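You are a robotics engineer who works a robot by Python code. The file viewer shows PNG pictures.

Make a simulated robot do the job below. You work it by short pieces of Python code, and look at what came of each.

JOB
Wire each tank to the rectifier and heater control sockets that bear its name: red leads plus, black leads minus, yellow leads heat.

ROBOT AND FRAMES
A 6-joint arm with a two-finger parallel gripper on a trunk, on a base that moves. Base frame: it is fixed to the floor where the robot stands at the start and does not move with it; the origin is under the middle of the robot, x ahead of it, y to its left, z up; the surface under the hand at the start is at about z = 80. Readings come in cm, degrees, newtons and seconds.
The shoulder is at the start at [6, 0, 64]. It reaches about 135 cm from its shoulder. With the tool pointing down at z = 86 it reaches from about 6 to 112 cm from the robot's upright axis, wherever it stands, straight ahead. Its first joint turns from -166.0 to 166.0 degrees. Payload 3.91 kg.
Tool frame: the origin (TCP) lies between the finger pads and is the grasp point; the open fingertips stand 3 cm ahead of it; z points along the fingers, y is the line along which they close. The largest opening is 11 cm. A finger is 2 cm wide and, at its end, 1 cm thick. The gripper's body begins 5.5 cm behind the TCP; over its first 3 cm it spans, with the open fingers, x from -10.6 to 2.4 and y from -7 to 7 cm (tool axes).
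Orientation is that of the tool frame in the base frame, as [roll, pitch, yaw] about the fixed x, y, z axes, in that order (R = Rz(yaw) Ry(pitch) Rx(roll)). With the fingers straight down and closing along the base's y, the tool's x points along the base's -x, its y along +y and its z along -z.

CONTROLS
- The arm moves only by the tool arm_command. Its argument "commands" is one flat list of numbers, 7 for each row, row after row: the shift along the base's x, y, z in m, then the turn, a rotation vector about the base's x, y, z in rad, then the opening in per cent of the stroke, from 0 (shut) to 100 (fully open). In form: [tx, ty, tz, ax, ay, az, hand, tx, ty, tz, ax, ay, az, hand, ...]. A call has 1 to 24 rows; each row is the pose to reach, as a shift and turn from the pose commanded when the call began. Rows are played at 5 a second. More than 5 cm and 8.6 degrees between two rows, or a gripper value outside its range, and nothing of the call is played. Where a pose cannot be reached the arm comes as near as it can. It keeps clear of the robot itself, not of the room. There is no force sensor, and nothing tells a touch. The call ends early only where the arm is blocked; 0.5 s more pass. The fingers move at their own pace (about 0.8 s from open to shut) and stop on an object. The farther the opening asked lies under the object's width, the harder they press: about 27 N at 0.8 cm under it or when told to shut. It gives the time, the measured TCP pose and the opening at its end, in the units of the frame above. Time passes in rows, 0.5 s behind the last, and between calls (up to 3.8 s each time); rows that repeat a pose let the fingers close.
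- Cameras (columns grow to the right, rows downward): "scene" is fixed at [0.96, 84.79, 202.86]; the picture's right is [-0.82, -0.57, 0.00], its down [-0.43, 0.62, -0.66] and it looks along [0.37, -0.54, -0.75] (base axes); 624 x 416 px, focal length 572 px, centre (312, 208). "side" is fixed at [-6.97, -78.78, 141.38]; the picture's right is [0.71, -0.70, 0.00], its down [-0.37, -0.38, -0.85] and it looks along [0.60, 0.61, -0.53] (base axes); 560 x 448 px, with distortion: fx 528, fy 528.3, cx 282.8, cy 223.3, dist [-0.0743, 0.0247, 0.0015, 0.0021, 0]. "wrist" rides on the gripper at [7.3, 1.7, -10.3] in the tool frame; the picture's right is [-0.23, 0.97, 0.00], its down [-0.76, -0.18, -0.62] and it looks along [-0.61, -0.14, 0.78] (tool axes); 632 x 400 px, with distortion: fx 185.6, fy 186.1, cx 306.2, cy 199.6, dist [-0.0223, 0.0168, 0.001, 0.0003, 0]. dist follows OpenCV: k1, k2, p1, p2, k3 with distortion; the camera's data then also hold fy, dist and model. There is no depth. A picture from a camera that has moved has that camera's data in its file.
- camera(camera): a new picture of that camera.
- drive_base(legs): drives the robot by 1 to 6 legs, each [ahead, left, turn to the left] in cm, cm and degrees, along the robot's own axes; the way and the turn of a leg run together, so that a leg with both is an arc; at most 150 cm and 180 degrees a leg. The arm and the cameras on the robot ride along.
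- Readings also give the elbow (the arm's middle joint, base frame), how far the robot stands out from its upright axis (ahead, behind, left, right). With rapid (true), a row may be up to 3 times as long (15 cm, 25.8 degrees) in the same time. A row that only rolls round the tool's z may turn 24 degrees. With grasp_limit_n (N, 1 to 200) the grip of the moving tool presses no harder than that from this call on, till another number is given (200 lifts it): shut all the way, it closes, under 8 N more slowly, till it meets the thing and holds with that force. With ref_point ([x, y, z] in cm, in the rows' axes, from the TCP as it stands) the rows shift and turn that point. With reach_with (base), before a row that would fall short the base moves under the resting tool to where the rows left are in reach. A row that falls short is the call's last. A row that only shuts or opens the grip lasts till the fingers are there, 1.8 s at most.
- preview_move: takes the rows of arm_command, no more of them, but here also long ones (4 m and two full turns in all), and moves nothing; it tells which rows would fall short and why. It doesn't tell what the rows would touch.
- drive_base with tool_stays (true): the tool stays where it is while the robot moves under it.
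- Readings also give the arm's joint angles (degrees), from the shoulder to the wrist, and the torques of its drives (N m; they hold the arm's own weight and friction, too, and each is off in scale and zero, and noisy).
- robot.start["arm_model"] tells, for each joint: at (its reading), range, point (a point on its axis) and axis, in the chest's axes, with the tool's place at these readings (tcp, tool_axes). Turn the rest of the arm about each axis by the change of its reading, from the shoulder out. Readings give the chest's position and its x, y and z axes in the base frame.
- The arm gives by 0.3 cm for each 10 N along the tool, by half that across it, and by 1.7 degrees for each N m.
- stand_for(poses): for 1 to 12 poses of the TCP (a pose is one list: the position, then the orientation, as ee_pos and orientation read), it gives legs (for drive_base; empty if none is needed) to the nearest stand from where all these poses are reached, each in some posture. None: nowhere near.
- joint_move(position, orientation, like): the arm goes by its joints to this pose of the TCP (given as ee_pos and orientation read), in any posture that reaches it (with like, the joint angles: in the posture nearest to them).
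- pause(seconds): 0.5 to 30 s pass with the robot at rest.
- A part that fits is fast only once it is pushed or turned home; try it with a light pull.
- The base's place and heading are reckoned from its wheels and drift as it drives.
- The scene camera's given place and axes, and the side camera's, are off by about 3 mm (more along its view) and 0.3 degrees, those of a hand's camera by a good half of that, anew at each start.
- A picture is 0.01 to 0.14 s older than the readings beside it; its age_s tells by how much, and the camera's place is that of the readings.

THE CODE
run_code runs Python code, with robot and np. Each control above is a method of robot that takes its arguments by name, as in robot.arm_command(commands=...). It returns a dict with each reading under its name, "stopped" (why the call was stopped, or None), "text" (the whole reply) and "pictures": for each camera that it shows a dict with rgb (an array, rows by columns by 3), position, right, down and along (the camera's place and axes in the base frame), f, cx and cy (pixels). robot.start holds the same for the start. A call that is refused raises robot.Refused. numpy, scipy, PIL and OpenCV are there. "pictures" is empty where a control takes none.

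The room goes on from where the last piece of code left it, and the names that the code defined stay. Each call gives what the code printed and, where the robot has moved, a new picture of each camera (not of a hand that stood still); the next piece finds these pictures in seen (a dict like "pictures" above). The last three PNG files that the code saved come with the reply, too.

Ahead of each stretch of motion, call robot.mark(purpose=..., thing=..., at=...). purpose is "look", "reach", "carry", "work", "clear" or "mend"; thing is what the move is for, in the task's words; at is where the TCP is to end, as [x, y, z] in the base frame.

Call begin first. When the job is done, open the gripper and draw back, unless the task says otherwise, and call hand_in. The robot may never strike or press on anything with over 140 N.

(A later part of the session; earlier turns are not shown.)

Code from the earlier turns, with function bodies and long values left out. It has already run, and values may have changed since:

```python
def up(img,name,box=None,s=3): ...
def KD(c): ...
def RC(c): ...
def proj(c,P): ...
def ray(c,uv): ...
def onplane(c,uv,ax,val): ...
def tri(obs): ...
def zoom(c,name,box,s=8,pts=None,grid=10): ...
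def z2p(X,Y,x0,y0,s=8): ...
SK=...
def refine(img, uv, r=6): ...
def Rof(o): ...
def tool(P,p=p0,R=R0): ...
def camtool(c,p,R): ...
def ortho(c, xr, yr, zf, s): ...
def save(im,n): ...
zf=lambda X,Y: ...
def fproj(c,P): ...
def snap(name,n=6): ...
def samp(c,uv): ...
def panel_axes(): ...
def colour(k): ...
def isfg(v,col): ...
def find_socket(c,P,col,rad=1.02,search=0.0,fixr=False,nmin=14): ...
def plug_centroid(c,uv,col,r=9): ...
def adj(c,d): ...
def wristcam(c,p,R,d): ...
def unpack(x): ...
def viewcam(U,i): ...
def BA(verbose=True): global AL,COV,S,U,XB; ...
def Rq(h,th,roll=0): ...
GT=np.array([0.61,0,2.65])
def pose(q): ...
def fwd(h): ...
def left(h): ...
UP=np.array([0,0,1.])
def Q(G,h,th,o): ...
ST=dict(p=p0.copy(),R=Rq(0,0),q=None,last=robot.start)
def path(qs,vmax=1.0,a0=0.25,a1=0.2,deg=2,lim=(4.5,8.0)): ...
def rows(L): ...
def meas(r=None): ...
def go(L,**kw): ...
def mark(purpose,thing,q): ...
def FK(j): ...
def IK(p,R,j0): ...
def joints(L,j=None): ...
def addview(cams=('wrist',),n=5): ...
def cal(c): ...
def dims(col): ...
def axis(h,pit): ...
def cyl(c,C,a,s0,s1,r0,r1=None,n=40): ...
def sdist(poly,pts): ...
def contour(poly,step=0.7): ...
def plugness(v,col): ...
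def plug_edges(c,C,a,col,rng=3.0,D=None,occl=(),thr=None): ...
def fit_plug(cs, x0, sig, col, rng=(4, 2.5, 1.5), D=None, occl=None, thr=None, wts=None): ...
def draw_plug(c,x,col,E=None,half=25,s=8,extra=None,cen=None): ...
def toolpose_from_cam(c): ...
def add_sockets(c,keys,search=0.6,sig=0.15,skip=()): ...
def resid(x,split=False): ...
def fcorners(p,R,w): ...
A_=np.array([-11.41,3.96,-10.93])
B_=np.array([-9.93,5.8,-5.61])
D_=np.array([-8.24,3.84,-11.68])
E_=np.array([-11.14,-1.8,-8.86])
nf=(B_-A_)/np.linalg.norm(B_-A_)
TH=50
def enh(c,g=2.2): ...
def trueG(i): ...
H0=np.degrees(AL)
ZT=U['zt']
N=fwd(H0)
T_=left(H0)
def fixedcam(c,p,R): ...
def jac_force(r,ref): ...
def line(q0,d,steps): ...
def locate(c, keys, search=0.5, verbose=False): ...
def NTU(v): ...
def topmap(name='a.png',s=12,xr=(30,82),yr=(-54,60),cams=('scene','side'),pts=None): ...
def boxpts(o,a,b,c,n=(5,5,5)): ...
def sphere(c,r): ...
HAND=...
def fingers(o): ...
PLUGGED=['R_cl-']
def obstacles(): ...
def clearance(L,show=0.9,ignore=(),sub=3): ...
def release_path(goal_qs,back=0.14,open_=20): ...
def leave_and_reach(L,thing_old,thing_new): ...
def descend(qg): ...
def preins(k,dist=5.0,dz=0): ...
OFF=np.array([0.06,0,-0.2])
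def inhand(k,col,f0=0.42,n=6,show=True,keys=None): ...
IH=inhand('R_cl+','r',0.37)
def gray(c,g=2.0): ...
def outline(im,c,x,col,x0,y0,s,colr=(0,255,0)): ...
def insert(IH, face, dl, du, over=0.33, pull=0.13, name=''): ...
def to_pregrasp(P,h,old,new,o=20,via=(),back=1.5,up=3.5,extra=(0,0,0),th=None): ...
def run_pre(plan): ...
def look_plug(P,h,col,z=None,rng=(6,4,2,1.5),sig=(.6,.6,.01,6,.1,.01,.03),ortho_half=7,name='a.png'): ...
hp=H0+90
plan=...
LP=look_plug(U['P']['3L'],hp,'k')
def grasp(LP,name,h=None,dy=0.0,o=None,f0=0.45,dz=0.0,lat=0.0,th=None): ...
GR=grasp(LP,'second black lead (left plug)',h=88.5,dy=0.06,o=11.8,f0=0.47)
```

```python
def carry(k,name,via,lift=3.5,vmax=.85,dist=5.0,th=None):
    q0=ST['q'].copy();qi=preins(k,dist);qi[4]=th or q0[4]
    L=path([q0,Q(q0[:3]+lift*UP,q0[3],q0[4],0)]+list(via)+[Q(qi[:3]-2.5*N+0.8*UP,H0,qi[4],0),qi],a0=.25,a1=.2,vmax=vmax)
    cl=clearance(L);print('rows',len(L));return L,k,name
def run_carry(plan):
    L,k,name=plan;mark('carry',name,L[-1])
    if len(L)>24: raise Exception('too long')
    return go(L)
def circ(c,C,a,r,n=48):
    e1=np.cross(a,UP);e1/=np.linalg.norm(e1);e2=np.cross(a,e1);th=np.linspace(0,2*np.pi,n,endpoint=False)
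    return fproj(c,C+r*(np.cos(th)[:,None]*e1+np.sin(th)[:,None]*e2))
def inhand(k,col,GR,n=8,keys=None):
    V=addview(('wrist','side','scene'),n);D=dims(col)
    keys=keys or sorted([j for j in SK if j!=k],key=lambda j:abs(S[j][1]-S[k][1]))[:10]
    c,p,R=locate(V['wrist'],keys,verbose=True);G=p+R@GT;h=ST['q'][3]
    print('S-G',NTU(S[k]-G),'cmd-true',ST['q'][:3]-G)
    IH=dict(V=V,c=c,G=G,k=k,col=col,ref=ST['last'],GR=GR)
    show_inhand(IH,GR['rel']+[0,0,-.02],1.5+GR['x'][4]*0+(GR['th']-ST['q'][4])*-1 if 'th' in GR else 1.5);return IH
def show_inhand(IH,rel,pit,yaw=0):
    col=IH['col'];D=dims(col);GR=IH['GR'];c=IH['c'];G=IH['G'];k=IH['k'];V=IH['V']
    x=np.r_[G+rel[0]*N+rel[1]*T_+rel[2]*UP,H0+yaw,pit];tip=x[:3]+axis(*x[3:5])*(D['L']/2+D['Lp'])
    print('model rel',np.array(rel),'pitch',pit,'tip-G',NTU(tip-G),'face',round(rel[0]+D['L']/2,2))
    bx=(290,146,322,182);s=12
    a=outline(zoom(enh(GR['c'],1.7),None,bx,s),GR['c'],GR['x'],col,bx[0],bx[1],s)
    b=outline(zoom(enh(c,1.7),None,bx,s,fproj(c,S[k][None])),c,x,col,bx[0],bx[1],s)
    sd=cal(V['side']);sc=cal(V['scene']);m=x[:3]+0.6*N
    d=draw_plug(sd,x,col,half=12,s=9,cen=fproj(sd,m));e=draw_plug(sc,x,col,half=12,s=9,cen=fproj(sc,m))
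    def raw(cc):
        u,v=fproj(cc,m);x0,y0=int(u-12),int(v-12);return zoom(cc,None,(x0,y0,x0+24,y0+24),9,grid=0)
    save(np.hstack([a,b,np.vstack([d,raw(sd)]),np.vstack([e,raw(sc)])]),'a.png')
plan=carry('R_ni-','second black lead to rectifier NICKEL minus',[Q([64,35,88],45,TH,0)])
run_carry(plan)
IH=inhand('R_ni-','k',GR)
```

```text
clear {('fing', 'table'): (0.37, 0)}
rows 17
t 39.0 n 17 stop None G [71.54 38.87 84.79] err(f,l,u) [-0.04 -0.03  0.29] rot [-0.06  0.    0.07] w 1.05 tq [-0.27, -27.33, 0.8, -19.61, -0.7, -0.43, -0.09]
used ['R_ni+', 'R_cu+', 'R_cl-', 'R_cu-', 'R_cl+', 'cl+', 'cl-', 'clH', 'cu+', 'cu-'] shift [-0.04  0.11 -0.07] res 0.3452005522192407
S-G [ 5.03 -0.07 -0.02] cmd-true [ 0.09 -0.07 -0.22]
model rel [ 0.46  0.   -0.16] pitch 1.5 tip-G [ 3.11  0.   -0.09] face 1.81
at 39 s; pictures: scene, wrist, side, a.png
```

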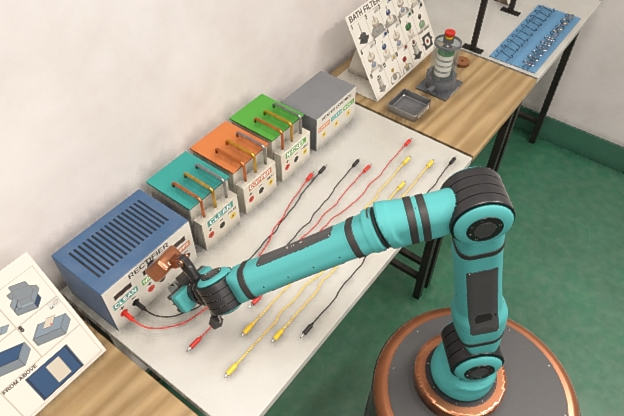

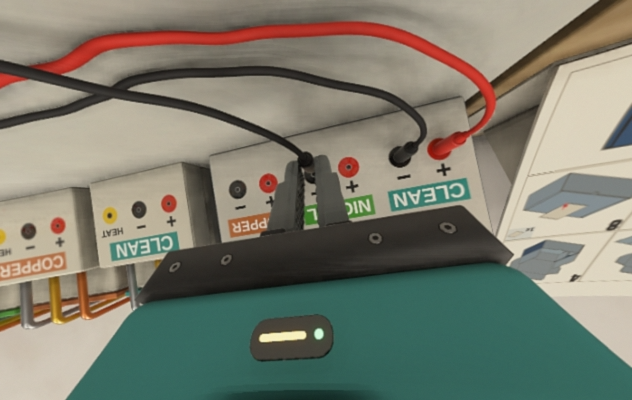

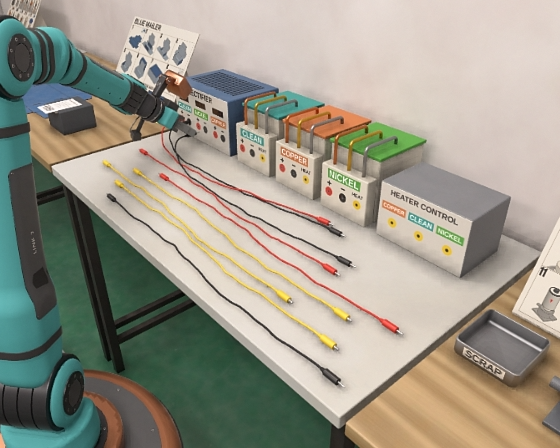

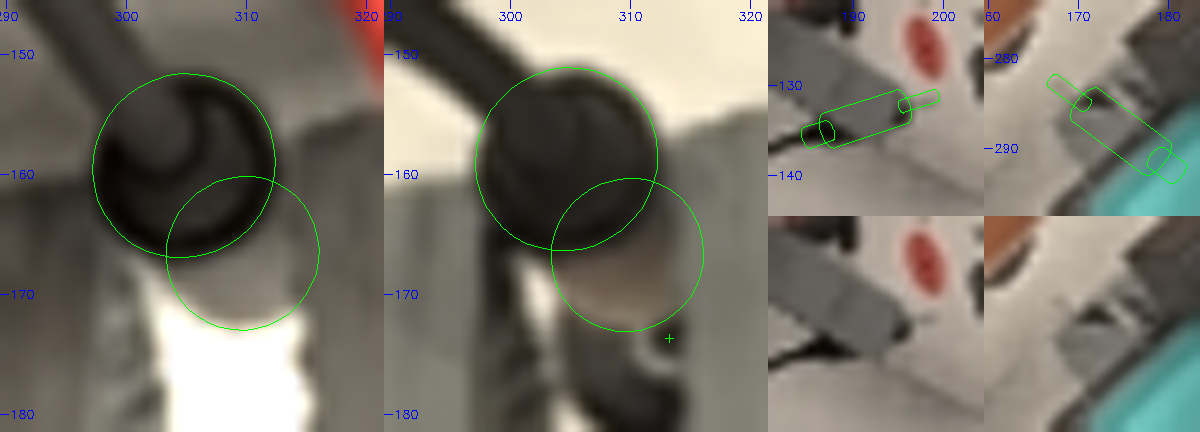

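```python
print(insert(IH,1.78,0.0,-0.12,name='black plug in rectifier NICKEL minus'))
```

```text
t 41.3 n 9 stop None G [74.81 38.6  84.83] err(f,l,u) [-0.34 -0.06  0.23] rot [0.02 0.3  0.15] w 1.05 tq [5.53, -26.85, 0.48, -21.79, -1.25, -0.69, -0.11]
force [ 9.12 -2.7   0.63]
pressed: S-G [ 1.79  0.   -0.1 ] expected 1.78 lag [0.34 0.   0.02]
t 41.9 n 2 stop None G [74.81 38.6  84.81] err(f,l,u) [ 0.12 -0.06  0.21] rot [ 0.13 -0.01  0.4 ] w 1.05 tq [1.56, -27.47, -0.17, -15.85, -0.33, 1.11, -0.04]
force [-4.61 -5.72 -1.77]
pulled: S-G [ 1.77  0.01 -0.09] moved [ 0.02 -0.01 -0.01] by reading [-0.01  0.   -0.02]
True
at 42 s; pictures: scene, wrist, side, a.png
```

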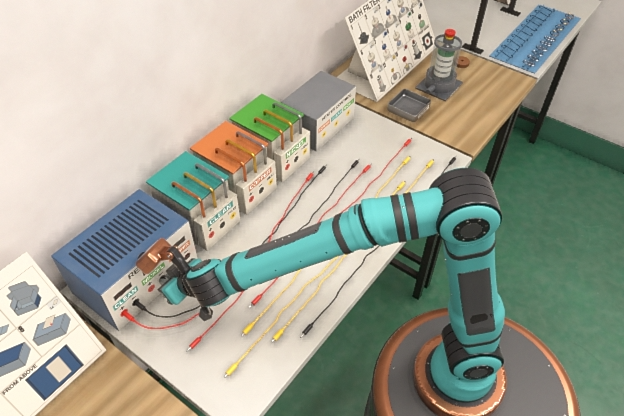

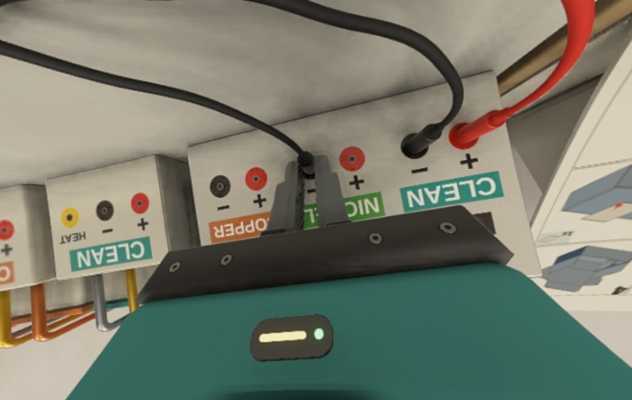

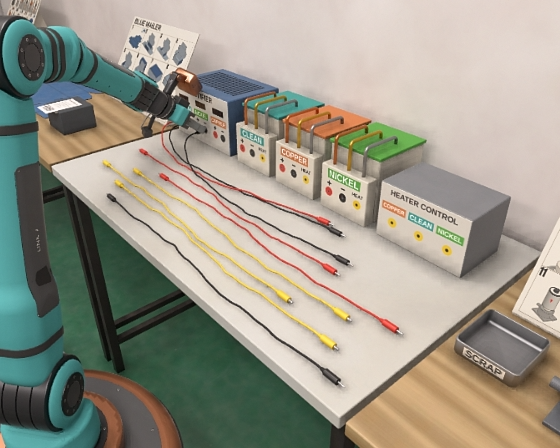

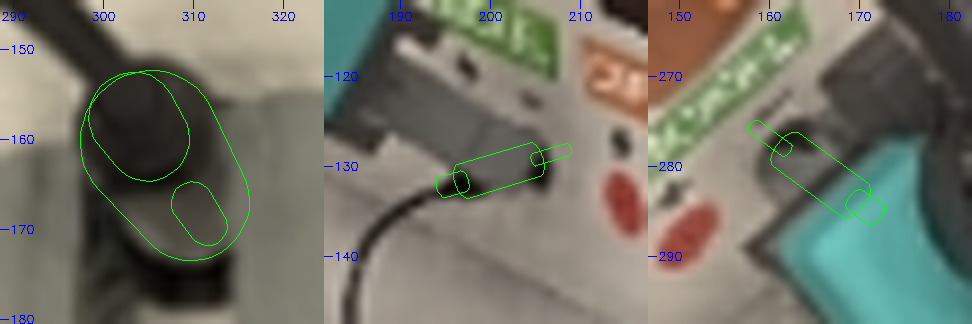

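```python
OFF=np.array([0.09,-0.02,-0.23])
plan=to_pregrasp(U['P']['4L'],hp,'black plug in rectifier NICKEL minus','second red lead (left plug)',o=20,via=[Q([66,41,90],25,TH,20)])
run_pre(plan)
LP=look_plug(U['P']['4L'],hp,'r')
```

```text
clear {('brown', 'rect'): (0.79, 0), ('fing', 'rect'): (0.49, 0), ('fing', 'plugR_ni-'): (-0.06, 0)}
rows 17 J [[-37.44   9.65   0.   108.44 -59.52  35.17  82.91]
 [-33.    -1.59   0.   116.68  27.08  17.13 -32.57]
 [-26.74   4.98   0.   115.02  61.12  49.46 -98.12]]
t 43.4 n 1 stop None G [74.66 38.58 84.73] err(f,l,u) [-0.16 -0.09  0.12] rot [ 0.05 -0.2  -0.07] w 2.25 tq [0.43, -28.88, 0.28, -18.99, -0.8, -0.57, -0.03]
t 47.1 n 16 stop None G [60.02 44.06 84.23] err(f,l,u) [-0.06 -0.09  0.3 ] rot [-0.01 -0.26 -0.26] w 2.25 tq [0.7, -24.4, 0.29, -18.39, 0.65, 0.33, -0.12]
used ['R_ni+'] shift [-0.02  0.05  0.07] res 0.09681357858453113
plug [60.05 46.12 80.64 87.04 -0.    0.55  2.4 ] vs guess [0.1  0.02] rms 0.20 n 70 cmd-true [-0.06  0.01 -0.37]
at 47 s; pictures: scene, wrist, side, a.png
```

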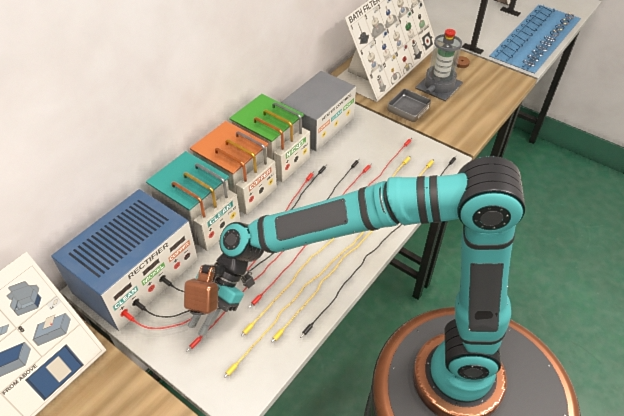

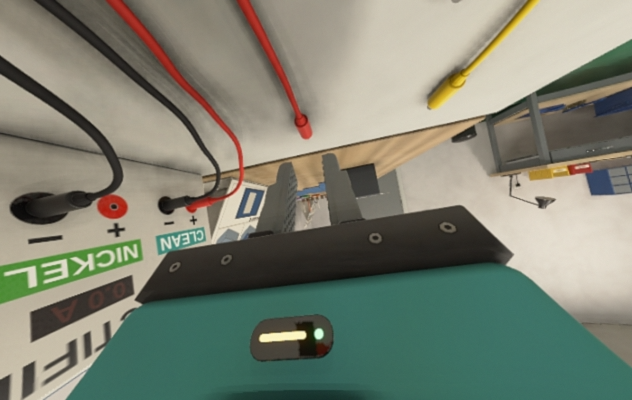

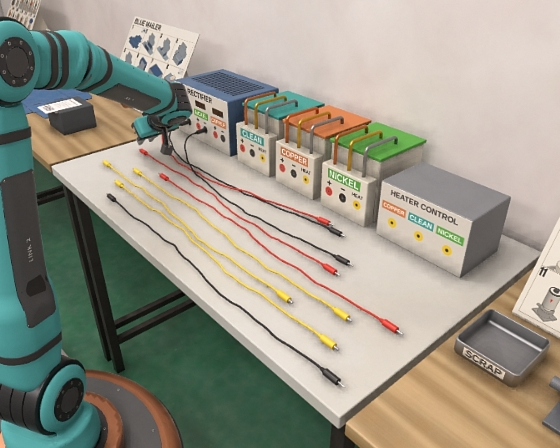

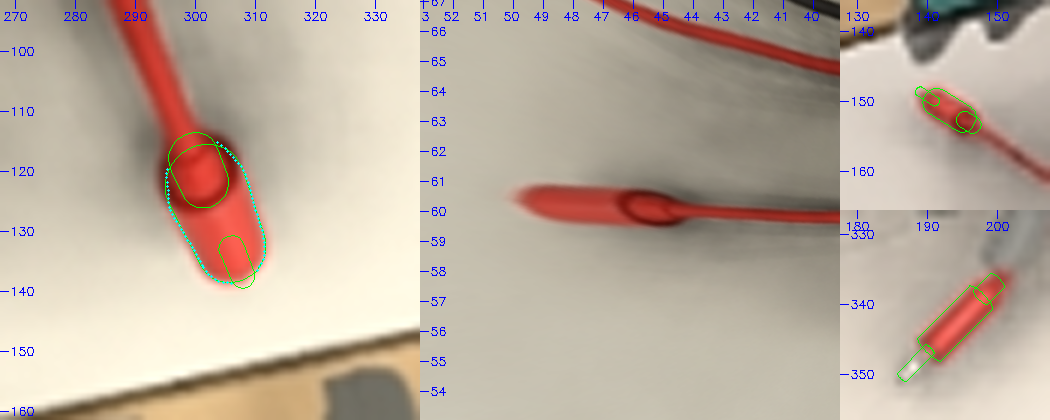

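```python
def plugness(v,col):
    r,g,b=v[...,0],v[...,1],v[...,2]
    if col=='r': return -(g+b)/2
    if col=='y': return -b
    return -(r+g+b)/3
x,E,rms=fit_plug([LP['c']],np.r_[U['P']['4L'][:2],ZT+.555,hp,0],(.6,.6,.01,6,.1,.01,.03),'r',rng=(4,2,1.5));print(x,rms,len(E[0]))
LP['x']=x;LP['off'][2]=-0.29
GR=grasp(LP,'second red lead (left plug)',f0=0.47)
```

```text
[60.05 45.94 80.64 87.14  0.01  0.56  2.71] 0.20860851448250162 76
clear {('fing', 'table'): (0.01, 4)}
t 48.9 n 7 stop None G [59.78 45.45 80.67] err(f,l,u) [-0.05  0.18  0.3 ] rot [0.01 0.13 0.01] w 1.05 tq [0.52, -25.76, 0.69, -18.04, 0.49, 0.42, -0.08]
in hand [ 0.48 -0.01 -0.03] yaw -2.0 pitch 0.7 rms 0.35 G above table 0.55 from table fit [ 0.42 -0.21  0.01]
at 49 s; pictures: scene, wrist, side, b.png
```

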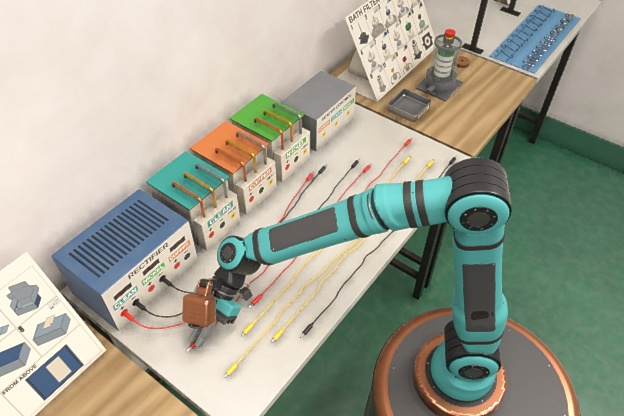

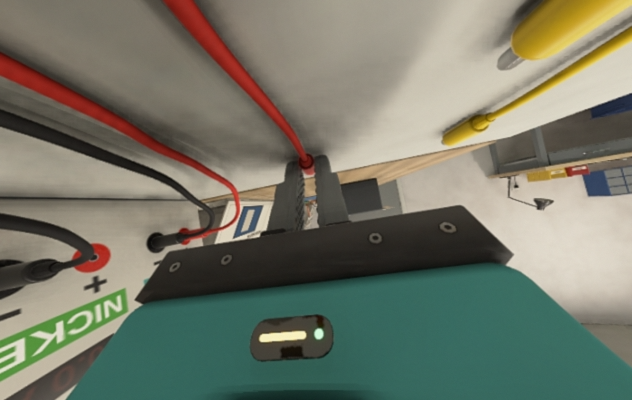

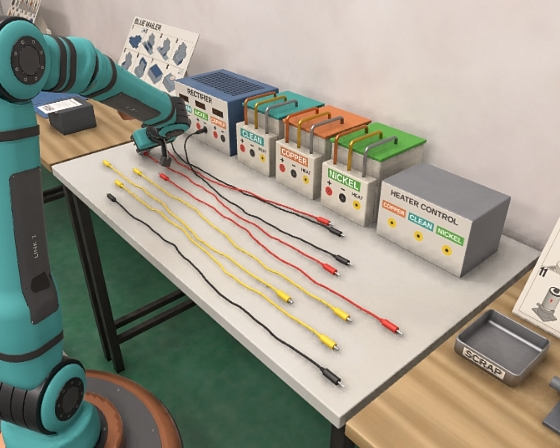

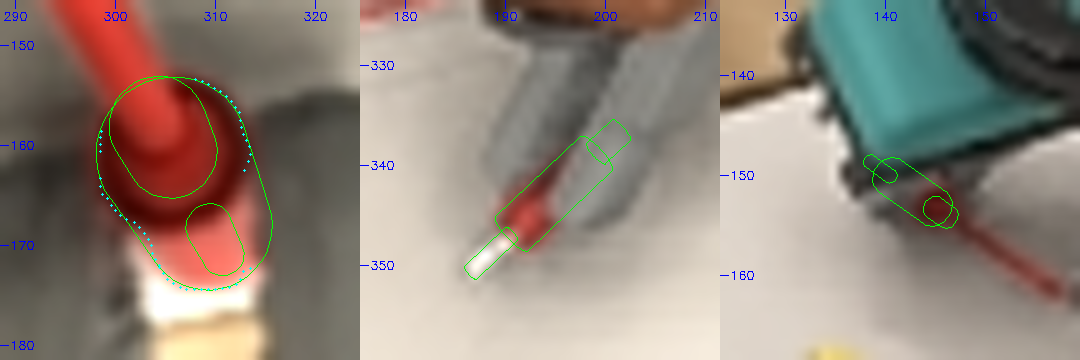

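```python
OFF=np.array([0.09,-0.04,-0.22])
plan=carry('R_ni+','second red lead to rectifier NICKEL plus',[Q([63,44.5,88],40,TH,0)])
run_carry(plan)
IH=inhand('R_ni+','r',GR)
```

```text
clear {('fing', 'table'): (0.36, 0)}
rows 17
t 52.9 n 17 stop None G [71.65 42.35 84.67] err(f,l,u) [-0.14 -0.09  0.18] rot [ 0.01  0.1  -0.05] w 1.05 tq [0.03, -29.92, -0.1, -19.4, -0.76, -0.4, -0.03]
used ['R_cl+', 'R_cu+', 'R_cu-', 'cl+', 'cl-', 'clH', 'cu+'] shift [-0.03  0.09  0.1 ] res 0.2283998025189106
S-G [ 5.08  0.04 -0.07] cmd-true [ 0.17 -0.01 -0.29]
model rel [ 0.48 -0.01 -0.05] pitch 1.5 tip-G [ 3.13 -0.01  0.02] face 1.83
at 53 s; pictures: scene, wrist, side, a.png
```

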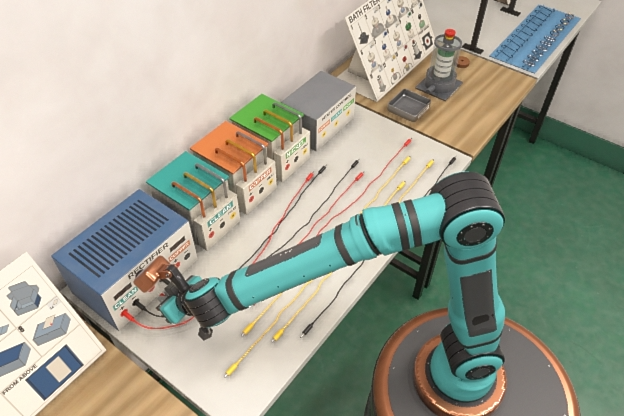

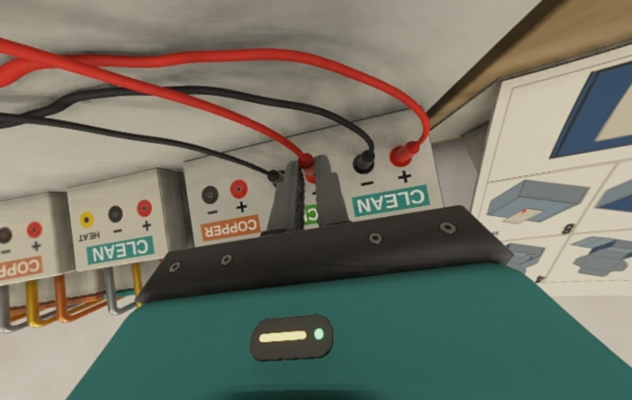

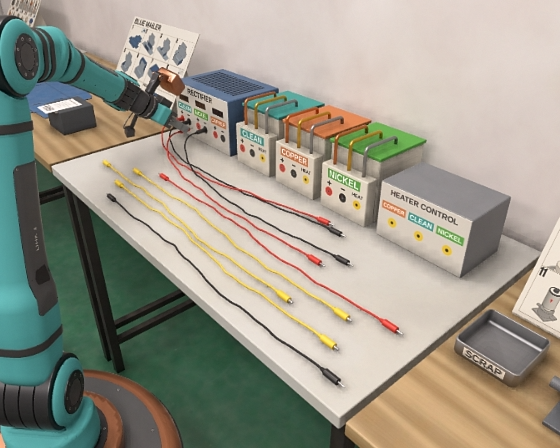

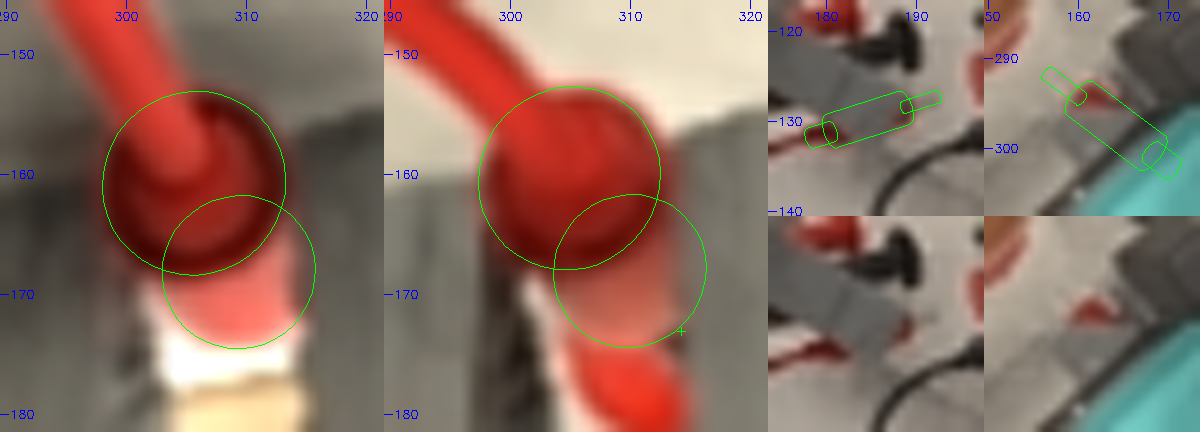

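```python
def insert(IH,face,dl,du,over=0.33,pull=0.13,name='',pic='c.png'):
    k=IH['k'];col=IH['col'];q0=ST['q'].copy();v=NTU(S[k]-IH['G']);Lp=dims(col)['Lp'];e0=meas()[0]+meas()[1]@GT
    lat=(v[1]-dl)*T_+(v[2]-du)*UP;mouth=v[0]-face-Lp;trav=v[0]-face
    s_=[0.25*mouth,0.58*mouth,0.84*mouth,mouth]+list(np.linspace(mouth,trav+over,6 if col!='y' else 5)[1:])
    w_=[.45,.85,1,1]+[1]*(len(s_)-4)
    L=[np.r_[q0[:3]+a*N+b*lat,q0[3:]] for a,b in zip(s_,w_)]
    mark('work','press '+name+' home',L[-1]);r=go(L);print('force',jac_force(r,IH['ref']))
    keys=sorted([j for j in SK if j!=k],key=lambda j:abs(S[j][1]-S[k][1]))[:10]
    V=addview(('wrist',),4);c,p,R=locate(V['wrist'],keys,verbose=True);Ga=p+R@GT;e1=meas()[0]+meas()[1]@GT
    da=NTU(S[k]-Ga);lag=NTU(ST['q'][:3]-q0[:3]-(Ga-IH['G']));lag2=NTU(ST['q'][:3]-q0[:3]-(e1-e0));print('pressed: S-G',da,'expected',face,'lag',lag,lag2)
    lg=(lag[0]+lag2[0])/2
    ok=abs(da[0]-face)<0.25 and lg>0.12 and r['stopped'] is None
    if ok:
        L=line(ST['q'],-(lg+pull)*N,[.3,.14]);mark('work','light pull on '+name,L[-1]);r=go(L);print('force',jac_force(r,IH['ref']))
        V=addview(('wrist',),4);c,p,R=locate(V['wrist'],keys);Gb=p+R@GT;mv=NTU(meas()[0]+meas()[1]@GT-e1)
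        print('pulled: S-G',NTU(S[k]-Gb),'moved',NTU(Gb-Ga),'by reading',mv)
        ok=mv[0]>-0.07
        if ok and k not in PLUGGED: PLUGGED.append(k)
    V=addview(('side','scene'),4);x=np.r_[S[k]-dims(col)['L']/2*N,H0,0]
    save(np.hstack([draw_plug(enh(c,1.6),x,col,half=18,s=8),draw_plug(cal(V['side']),x,col,half=18,s=8),draw_plug(cal(V['scene']),x,col,half=18,s=8)]),pic)
    print('HELD' if ok else 'NOT OK');return ok
if insert(IH,1.80,0.0,0.0,name='red plug in rectifier NICKEL plus'):
    plan=to_pregrasp(U['P']['5L'],hp,'red plug in rectifier NICKEL plus','third red lead (left plug)',o=20,via=[Q([64,38,90],25,TH,20)])
    run_pre(plan)
    LP=look_plug(U['P']['5L'],hp,'r')
```

```text
t 55.0 n 9 stop None G [74.77 42.41 84.8 ] err(f,l,u) [-0.63  0.1   0.38] rot [-0.04  0.4  -0.03] w 1.05 tq [5.23, -28.97, 0.37, -21.91, -1.33, -1.07, -0.09]
force [ 9.79 -0.84  0.39]
used ['R_cl-', 'R_cl+', 'R_cu+', 'R_cu-', 'cl+', 'cl-', 'clH'] shift [ 0.11 -0.05 -0.03] res 0.27776742912305485
pressed: S-G [ 1.83 -0.05 -0.07] expected 1.8 lag [ 0.36 -0.05 -0.07] [ 0.5  -0.18 -0.2 ]
t 55.6 n 2 stop None G [74.76 42.42 84.77] err(f,l,u) [-0.08  0.1   0.35] rot [ 0.05 -0.2   0.33] w 1.05 tq [0.03, -29.72, -0.05, -17.03, -0.27, 0.35, -0.07]
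force [-3.55 -2.47 -1.36]
pulled: S-G [ 1.8  -0.04 -0.04] moved [ 0.03 -0.01 -0.02] by reading [-0.01  0.   -0.03]
HELD
clear {('brown', 'rect'): (0.64, 0), ('fing', 'rect'): (0.52, 0), ('fing', 'plugR_ni-'): (0.55, 0), ('fing', 'plugR_ni+'): (-0.05, 0)}
rows 17 J [[ -39.83   11.87    0.    105.75  -59.31   37.22   84.03]
 [ -27.72   -7.37    0.    122.45   36.65   19.56  -44.9 ]
 [ -10.8    -4.48    0.    125.4    58.39   60.88 -107.49]]
t 56.4 n 1 stop None G [74.79 42.43 84.67] err(f,l,u) [-0.2   0.11  0.25] rot [-0.01 -0.1  -0.25] w 2.23 tq [0.16, -31.44, 0.18, -18.97, -0.68, -0.17, -0.09]
t 60.5 n 16 stop None G [54.99 26.55 84.26] err(f,l,u) [-0.08  0.27  0.33] rot [ 0.11  0.12 -0.1 ] w 2.23 tq [-0.35, -15.23, 0.58, -18.53, 0.69, 0.55, -0.02]
used ['R_cl+', 'R_ni-', 'R_cu+', 'R_cu-'] shift [ 0.    0.03 -0.02] res 0.3105890838556126
plug [55.27 28.51 80.64 86.98  0.01  0.56  2.71] vs guess [-0.01 -0.09] rms 0.20 n 75 cmd-true [ 0.28  0.03 -0.31]
at 60 s; pictures: scene, wrist, side, c.png, a.png
```

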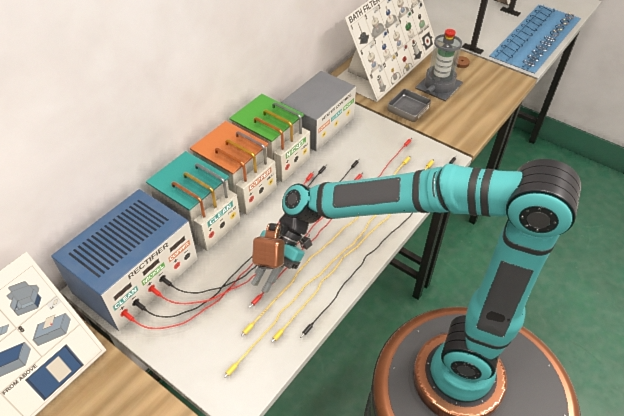

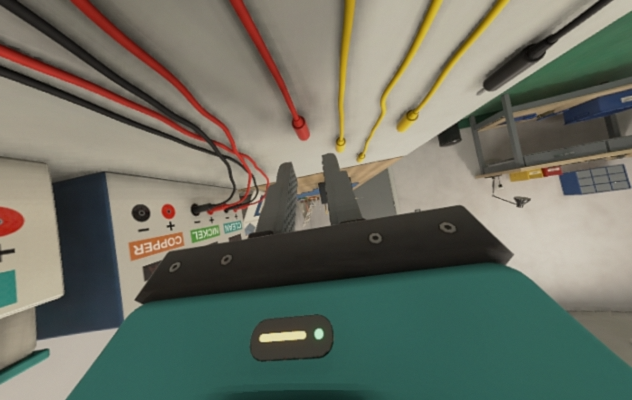

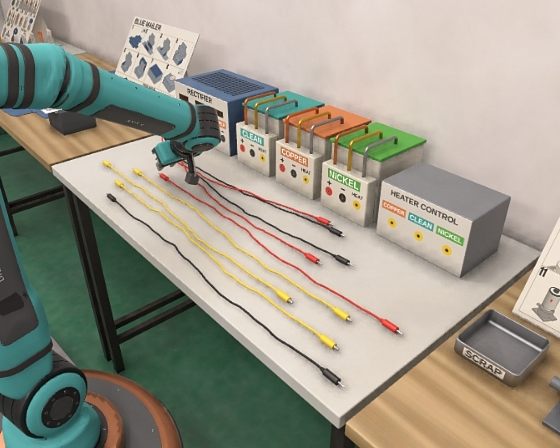

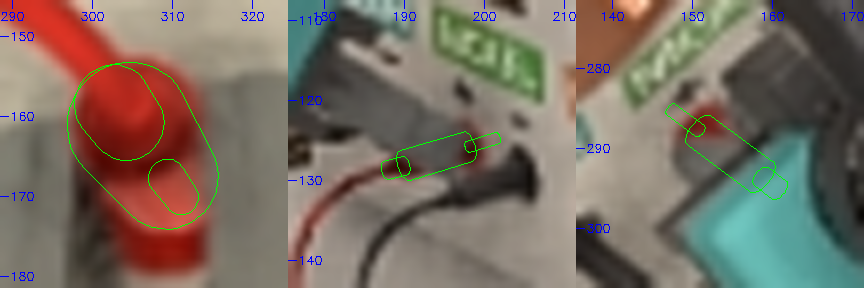

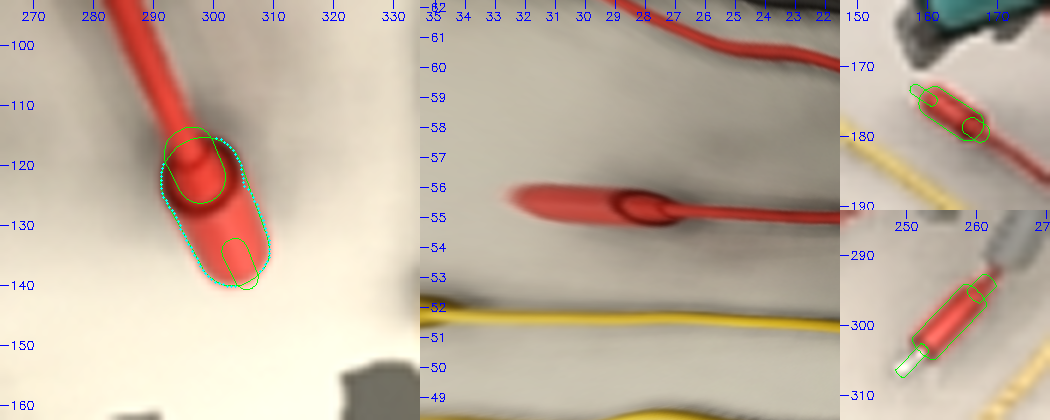

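```python
def good(GR,w=(0.93,1.17)): 
    ok=w[0]<GR['w']<w[1] and abs(GR['rel'][2])<0.22 and abs(GR['rel'][1])<0.15;print('grip','ok' if ok else 'BAD');return ok
LP['off'][2]=-0.28
GR=grasp(LP,'third red lead (left plug)',f0=0.45)
if good(GR):
    OFF=np.array([0.15,-0.03,-0.26])
    plan=carry('R_cu+','third red lead to rectifier COPPER plus',[Q([61,32,88],40,TH,0)])
    run_carry(plan)
    IH=inhand('R_cu+','r',GR)
```

```text
clear {('fing', 'table'): (0.01, 4)}
t 62.3 n 7 stop None G [55.39 28.01 80.6 ] err(f,l,u) [-0.1   0.13  0.22] rot [0.01 0.19 0.05] w 1.09 tq [0.66, -17.04, 1.06, -17.61, 0.52, 0.53, -0.04]
in hand [ 0.46 -0.   -0.07] yaw -0.5 pitch 0.6 rms 0.27 G above table 0.59 from table fit [ 0.44  0.12 -0.03]
grip ok
clear {('fing', 'table'): (0.41, 0)}
rows 17
t 66.4 n 17 stop None G [71.19 33.77 84.74] err(f,l,u) [-0.22 -0.12  0.3 ] rot [-0.33 -0.09  0.27] w 1.09 tq [-0.2, -24.33, 0.76, -19.22, -0.65, -0.32, -0.18]
used ['R_cu-', 'R_ni+', 'cl+', 'R_cl-', 'cl-', 'R_cl+', 'clH', 'cu+', 'cu-'] shift [-0.04  0.01 -0.  ] res 0.5065388722706786
S-G [ 5.1   0.13 -0.04] cmd-true [ 0.26  0.1  -0.3 ]
model rel [ 0.46 -0.   -0.09] pitch 1.5 tip-G [ 3.11 -0.   -0.02] face 1.81
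at 66 s; pictures: scene, wrist, side, b.png, a.png
```

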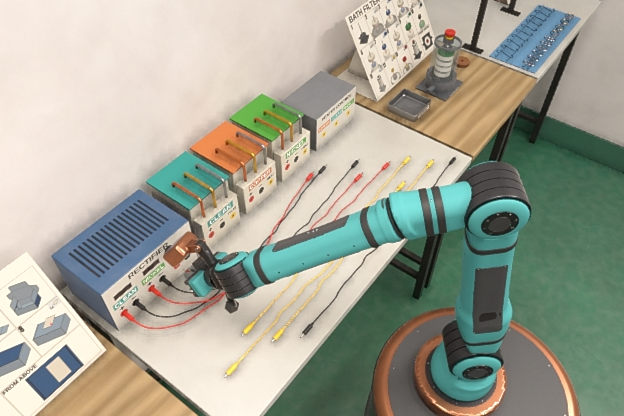

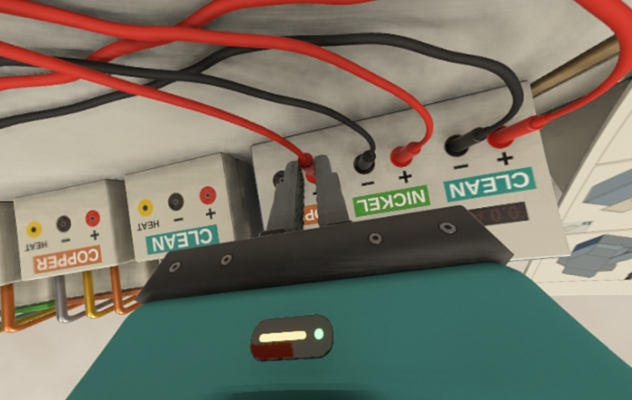

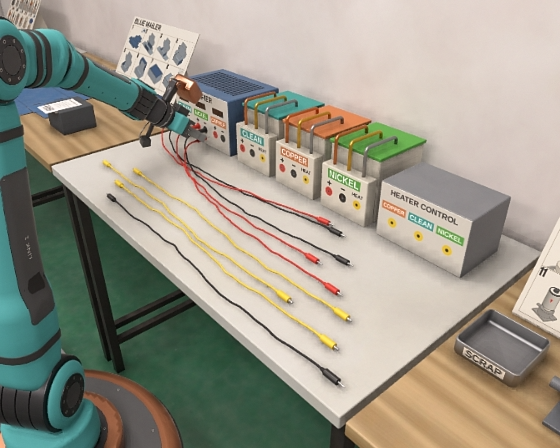

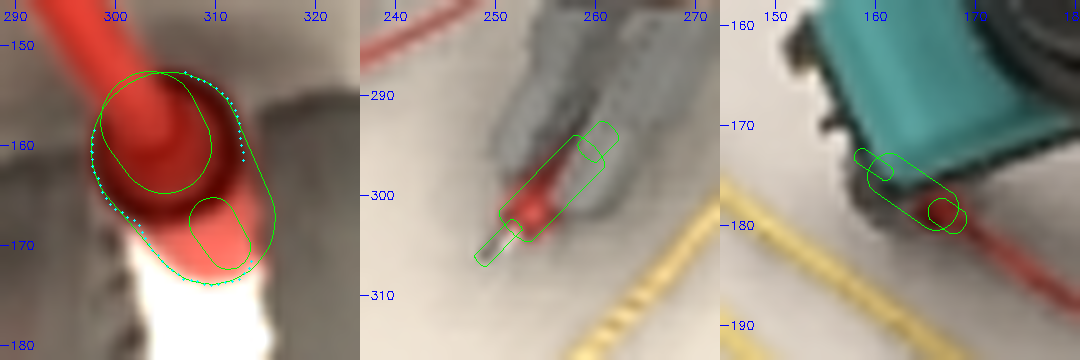

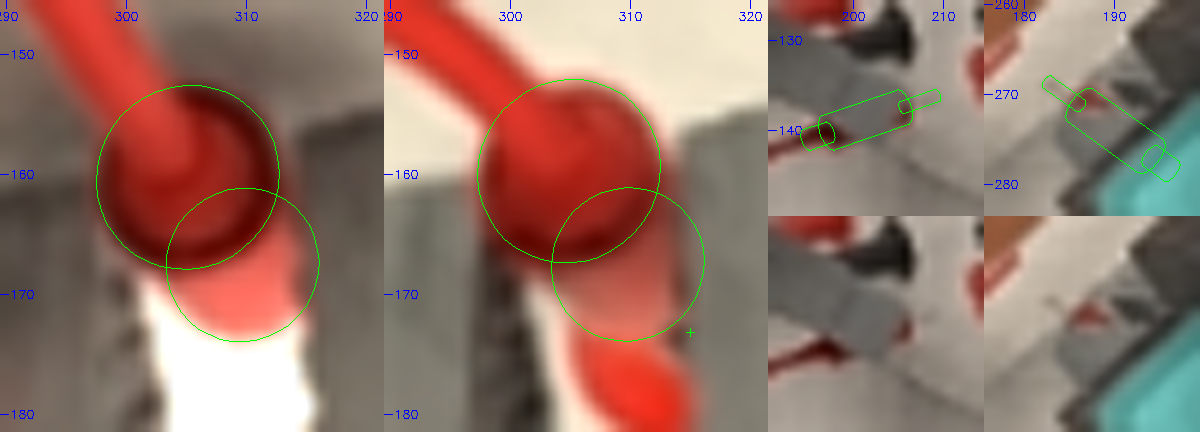

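```python
import types
def insert(IH,face,dl,du,over=0.33,pull=0.13,name='',pic='c.png'):
    k=IH['k'];col=IH['col'];q0=ST['q'].copy();v=NTU(S[k]-IH['G']);Lp=dims(col)['Lp'];e0=meas()[0]+meas()[1]@GT
    lat=(v[1]-dl)*T_+(v[2]-du)*UP;mouth=v[0]-face-Lp;trav=v[0]-face
    s_=[0.25*mouth,0.58*mouth,0.84*mouth,mouth]+list(np.linspace(mouth,trav+over,6 if col!='y' else 5)[1:])
    w_=[.45,.85,1,1]+[1]*(len(s_)-4)
    L=[np.r_[q0[:3]+a*N+b*lat,q0[3:]] for a,b in zip(s_,w_)]
    mark('work','press '+name+' home',L[-1]);r=go(L);print('force',jac_force(r,IH['ref']))
    keys=sorted([j for j in SK if j!=k],key=lambda j:abs(S[j][1]-S[k][1]))[:10]
    V=addview(('wrist',),4);c,p,R=locate(V['wrist'],keys,verbose=True);Ga=p+R@GT;e1=meas()[0]+meas()[1]@GT
    da=NTU(S[k]-Ga);lag=NTU(ST['q'][:3]-q0[:3]-(Ga-IH['G']));lag2=NTU(ST['q'][:3]-q0[:3]-(e1-e0));print('pressed: S-G',da,'expected',face,'lag',lag,lag2)
    lg=0.85*lag[0]+0.15*lag2[0]
    ok=abs(da[0]-face)<0.25 and lg>0.12 and r['stopped'] is None
    if ok:
        L=line(ST['q'],-(lg+pull)*N,[.3,.14]);mark('work','light pull on '+name,L[-1]);r=go(L);print('force',jac_force(r,IH['ref']))
        V=addview(('wrist',),4);c,p,R=locate(V['wrist'],keys);Gb=p+R@GT;mv=NTU(meas()[0]+meas()[1]@GT-e1);mv2=NTU(Gb-Ga)
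        print('pulled: S-G',NTU(S[k]-Gb),'moved',mv2,'by reading',mv)
        ok=mv[0]>-0.05 and mv2[0]>-0.07
        if ok and k not in PLUGGED: PLUGGED.append(k)
    V=addview(('side','scene'),4);x=np.r_[S[k]-dims(col)['L']/2*N,H0,0]
    save(np.hstack([draw_plug(enh(c,1.6),x,col,half=18,s=8),draw_plug(cal(V['side']),x,col,half=18,s=8),draw_plug(cal(V['scene']),x,col,half=18,s=8)]),pic)
    print('HELD' if ok else 'NOT OK');return ok
insert(IH,1.80,0.0,-0.04,name='red plug in rectifier COPPER plus')
V=topmap('b.png',s=10)
```

```text
t 68.6 n 9 stop None G [74.43 33.84 84.72] err(f,l,u) [-0.61 -0.02  0.27] rot [-0.05  0.4   0.47] w 1.1 tq [9.27, -24.86, -0.05, -24.71, -1.94, -0.34, 0.11]
force [15.79 -5.12  3.18]
used ['R_cu-', 'R_ni+', 'cl+', 'R_cl-', 'cl-', 'R_cl+', 'clH', 'cu+', 'cu-'] shift [-0.07  0.1  -0.03] res 0.27444841911117734
pressed: S-G [ 1.9  -0.18  0.02] expected 1.8 lag [ 0.43 -0.18  0.06] [ 0.4  -0.1   0.03]
t 69.2 n 2 stop None G [74.39 33.83 84.57] err(f,l,u) [-0.09 -0.03  0.12] rot [-0.2  -0.19  0.12] w 1.07 tq [0.32, -25.96, 0.16, -18.95, -0.39, -0.6, -0.4]
force [-2.   -1.65  1.29]
pulled: S-G [ 1.86 -0.09  0.05] moved [ 0.04 -0.1  -0.03] by reading [-0.04 -0.01 -0.15]
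HELD
at 69 s; pictures: scene, wrist, side, c.png, b.png
```

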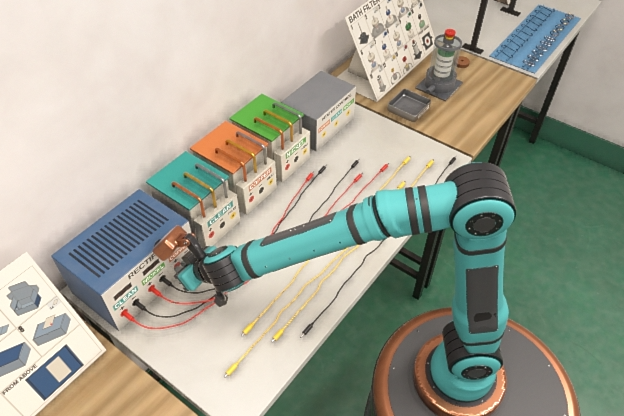

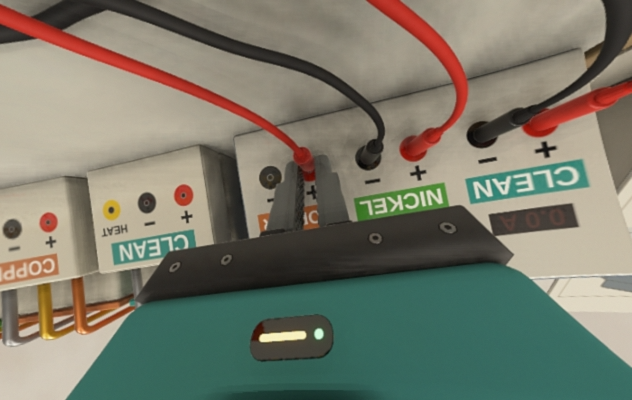

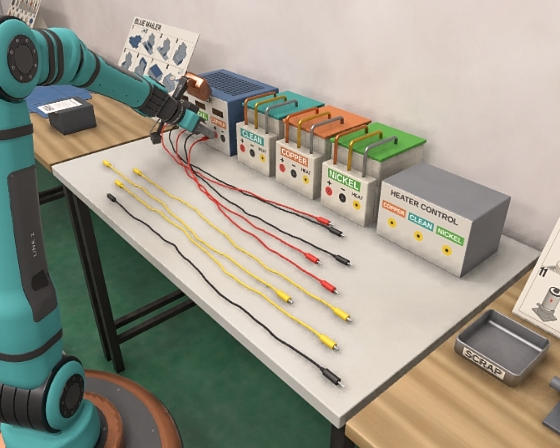

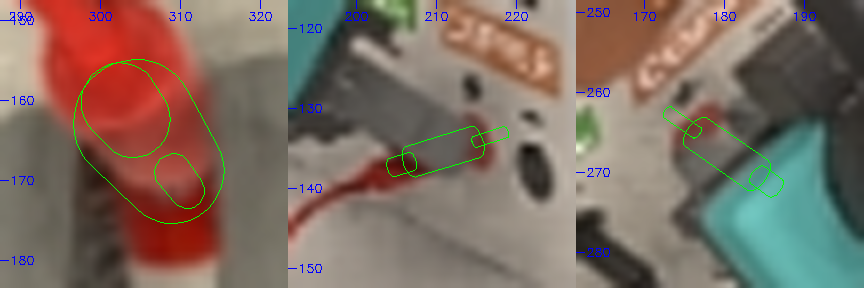

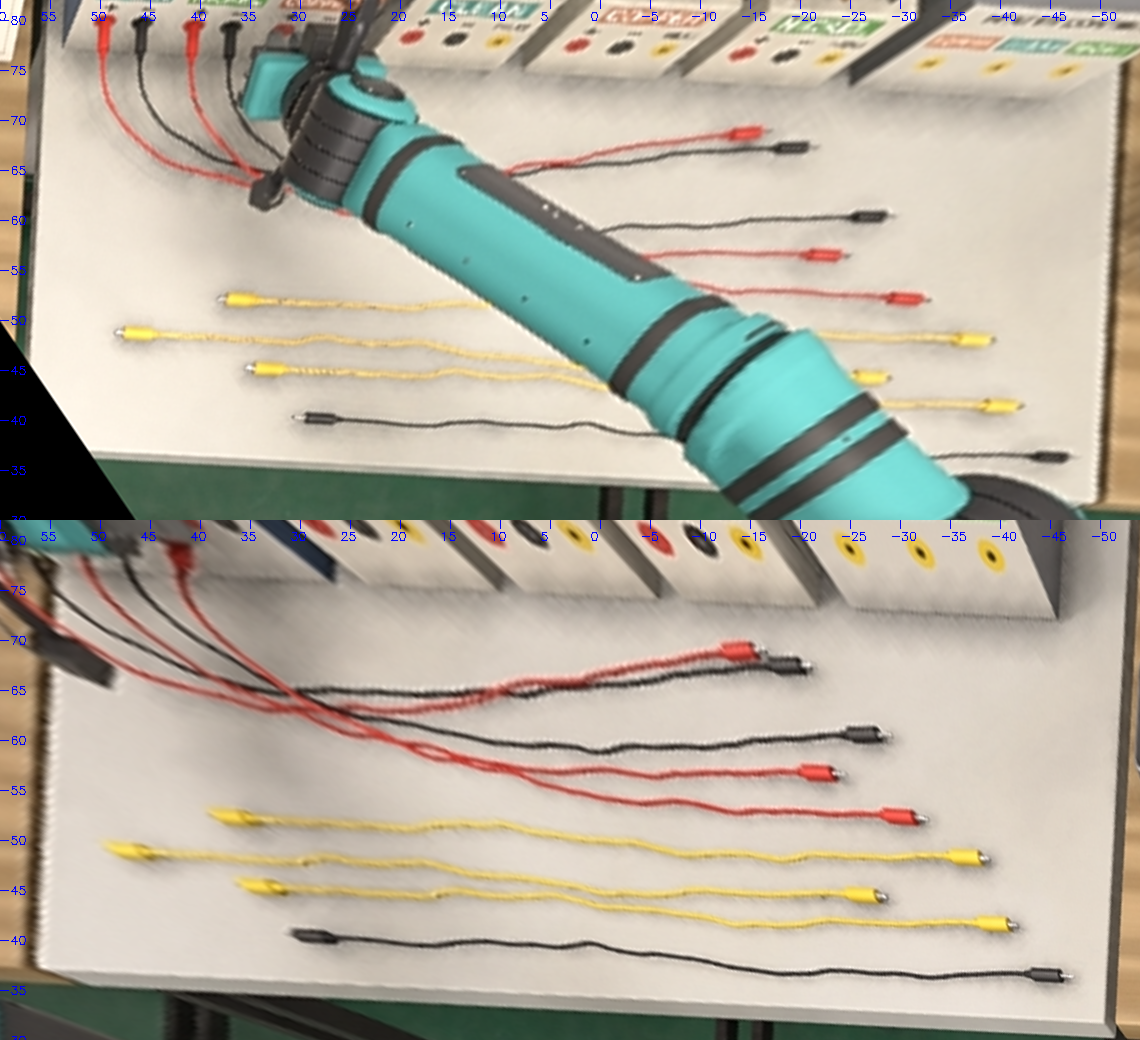

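```python
V=addview(('wrist','side','scene'),12)
keys=['R_cu-','R_ni+','cl+','R_cl-','cl-','R_cl+','clH','cu+','cu-']
c,p,R=locate(V['wrist'],keys,verbose=True);G=p+R@GT;print(NTU(S['R_cu+']-G))
sd=cal(V['side']);sc=cal(V['scene'])
xs=np.r_[S['R_cu+']-1.35*N,H0,0];xo=np.r_[S['R_cu+']-2.65*N,H0,0]
bx=(280,138,328,186)
a=zoom(enh(c,1.5),None,bx,10,fproj(c,S['R_cu+'][None]));outline(a,c,xs,'r',bx[0],bx[1],10);outline(a,c,xo,'r',bx[0],bx[1],10,(0,0,255))
b=zoom(sd,None,(193,120,225,152),15);outline(b,sd,xs,'r',193,120,15);outline(b,sd,xo,'r',193,120,15,(0,0,255))
d=zoom(sc,None,(165,252,197,284),15)
save(np.vstack([np.hstack([a,b,d]),np.hstack([zoom(enh(c,1.5),None,bx,10),zoom(enh(sd,1.4),None,(193,120,225,152),15),zoom(enh(IH['c'],1.5),None,bx,10)])]),'a.png')
```

```text
used ['R_cu-', 'R_ni+', 'cl+', 'R_cl-', 'cl-', 'clH', 'cu+', 'cu-'] shift [0.01 0.01 0.08] res 0.32875014556695537
[ 1.86 -0.09  0.05]
at 69 s; pictures: a.png
```

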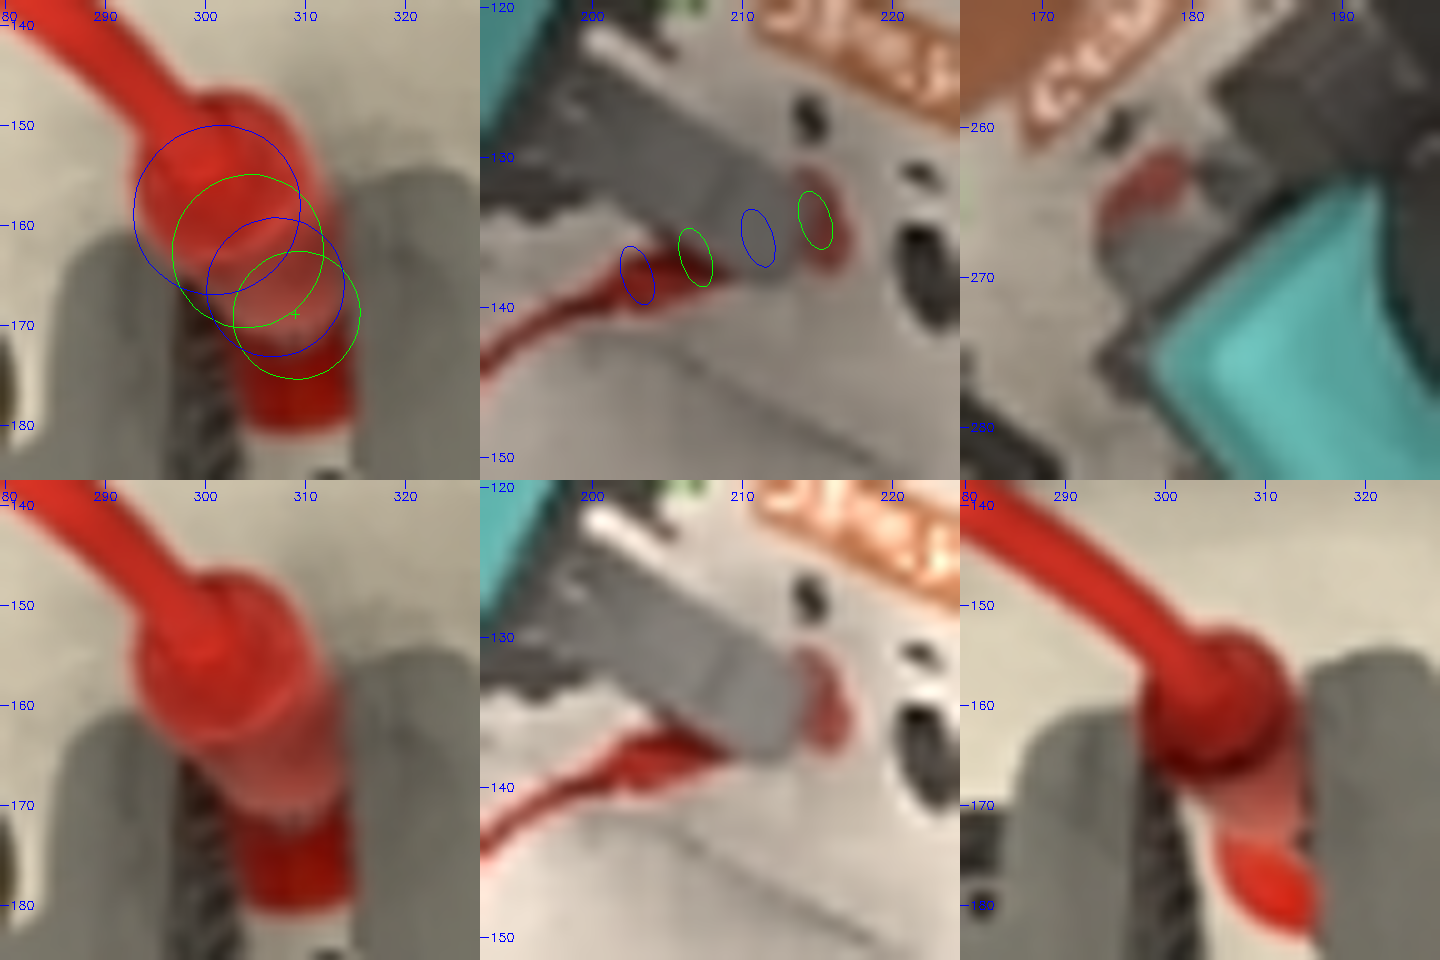

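```python
if 'R_cu+' in PLUGGED: PLUGGED.remove('R_cu+')
OFF=ST['q'][:3]-G;print(OFF)
q0=ST['q'].copy();hs=22
Gs=S['R_cu+']-3.3*N-1.3*T_;Gs[2]=ZT+0.57+0.13
qs=Q(Gs+OFF,hs,TH,0)
L=path([q0,Q(q0[:3]-2.0*N,H0,TH,0),Q(qs[:3]+1.8*UP,hs,TH,0),qs],a0=.15,a1=.1,vmax=.6)
qo=qs.copy();qo[5]=13.5
qb=qo.copy();qb[:3]+=-1.25*fwd(hs)-0.1*UP
L=L+[qo]+line(qo,qb[:3]-qo[:3],[.4,.4,.2]);print(len(L));clearance(L)
mark('mend','red plug that slid in the fingers',L[-1]);r=go(L)
V=addview(('wrist','side','scene'),8)
c,p,R=locate(V['wrist'],['R_cu-','R_cu+','cl+','cl-','clH'],verbose=True);G=p+R@GT
x,E,rms=fit_plug([c],np.r_[G+.45*fwd(hs),hs,0],[.3,.15,.1,4,3,.01,.01],'r',rng=(4,3,2,1.5))
print(x,(x[:3]-G)@np.array([fwd(hs),left(hs),UP]).T,rms,'G above table',G[2]-ZT)
save(np.hstack([draw_plug(enh(c,1.6),x,'r',E[0],half=20,s=11),draw_plug(cal(V['side']),x,'r',half=20,s=11),draw_plug(cal(V['scene']),x,'r',half=20,s=11)]),'a.png')
```

```text
[ 0.09  0.02 -0.2 ]
14
clear {('brown', 'rect'): (0.82, 0), ('fing', 'rect'): (0.78, 0), ('fing', 'table'): (0.1, 13)}
t 72.5 n 14 stop None G [71.62 32.08 80.79] err(f,l,u) [-0.18  0.08  0.3 ] rot [ 0.08 -0.19  0.2 ] w 1.47 tq [-0.03, -23.33, 0.58, -18.4, -0.22, -1.36, -0.12]
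used ['R_cu+', 'cl+', 'cl-', 'clH'] shift [0.   0.07 0.04] res 0.379669623089734
[ 71.97  32.14  80.66  13.97 -11.04   0.55   2.7 ] [ 0.32 -0.13 -0.16] 0.1171292363486052 G above table 0.7405706032011636
at 73 s; pictures: scene, wrist, side, a.png
```

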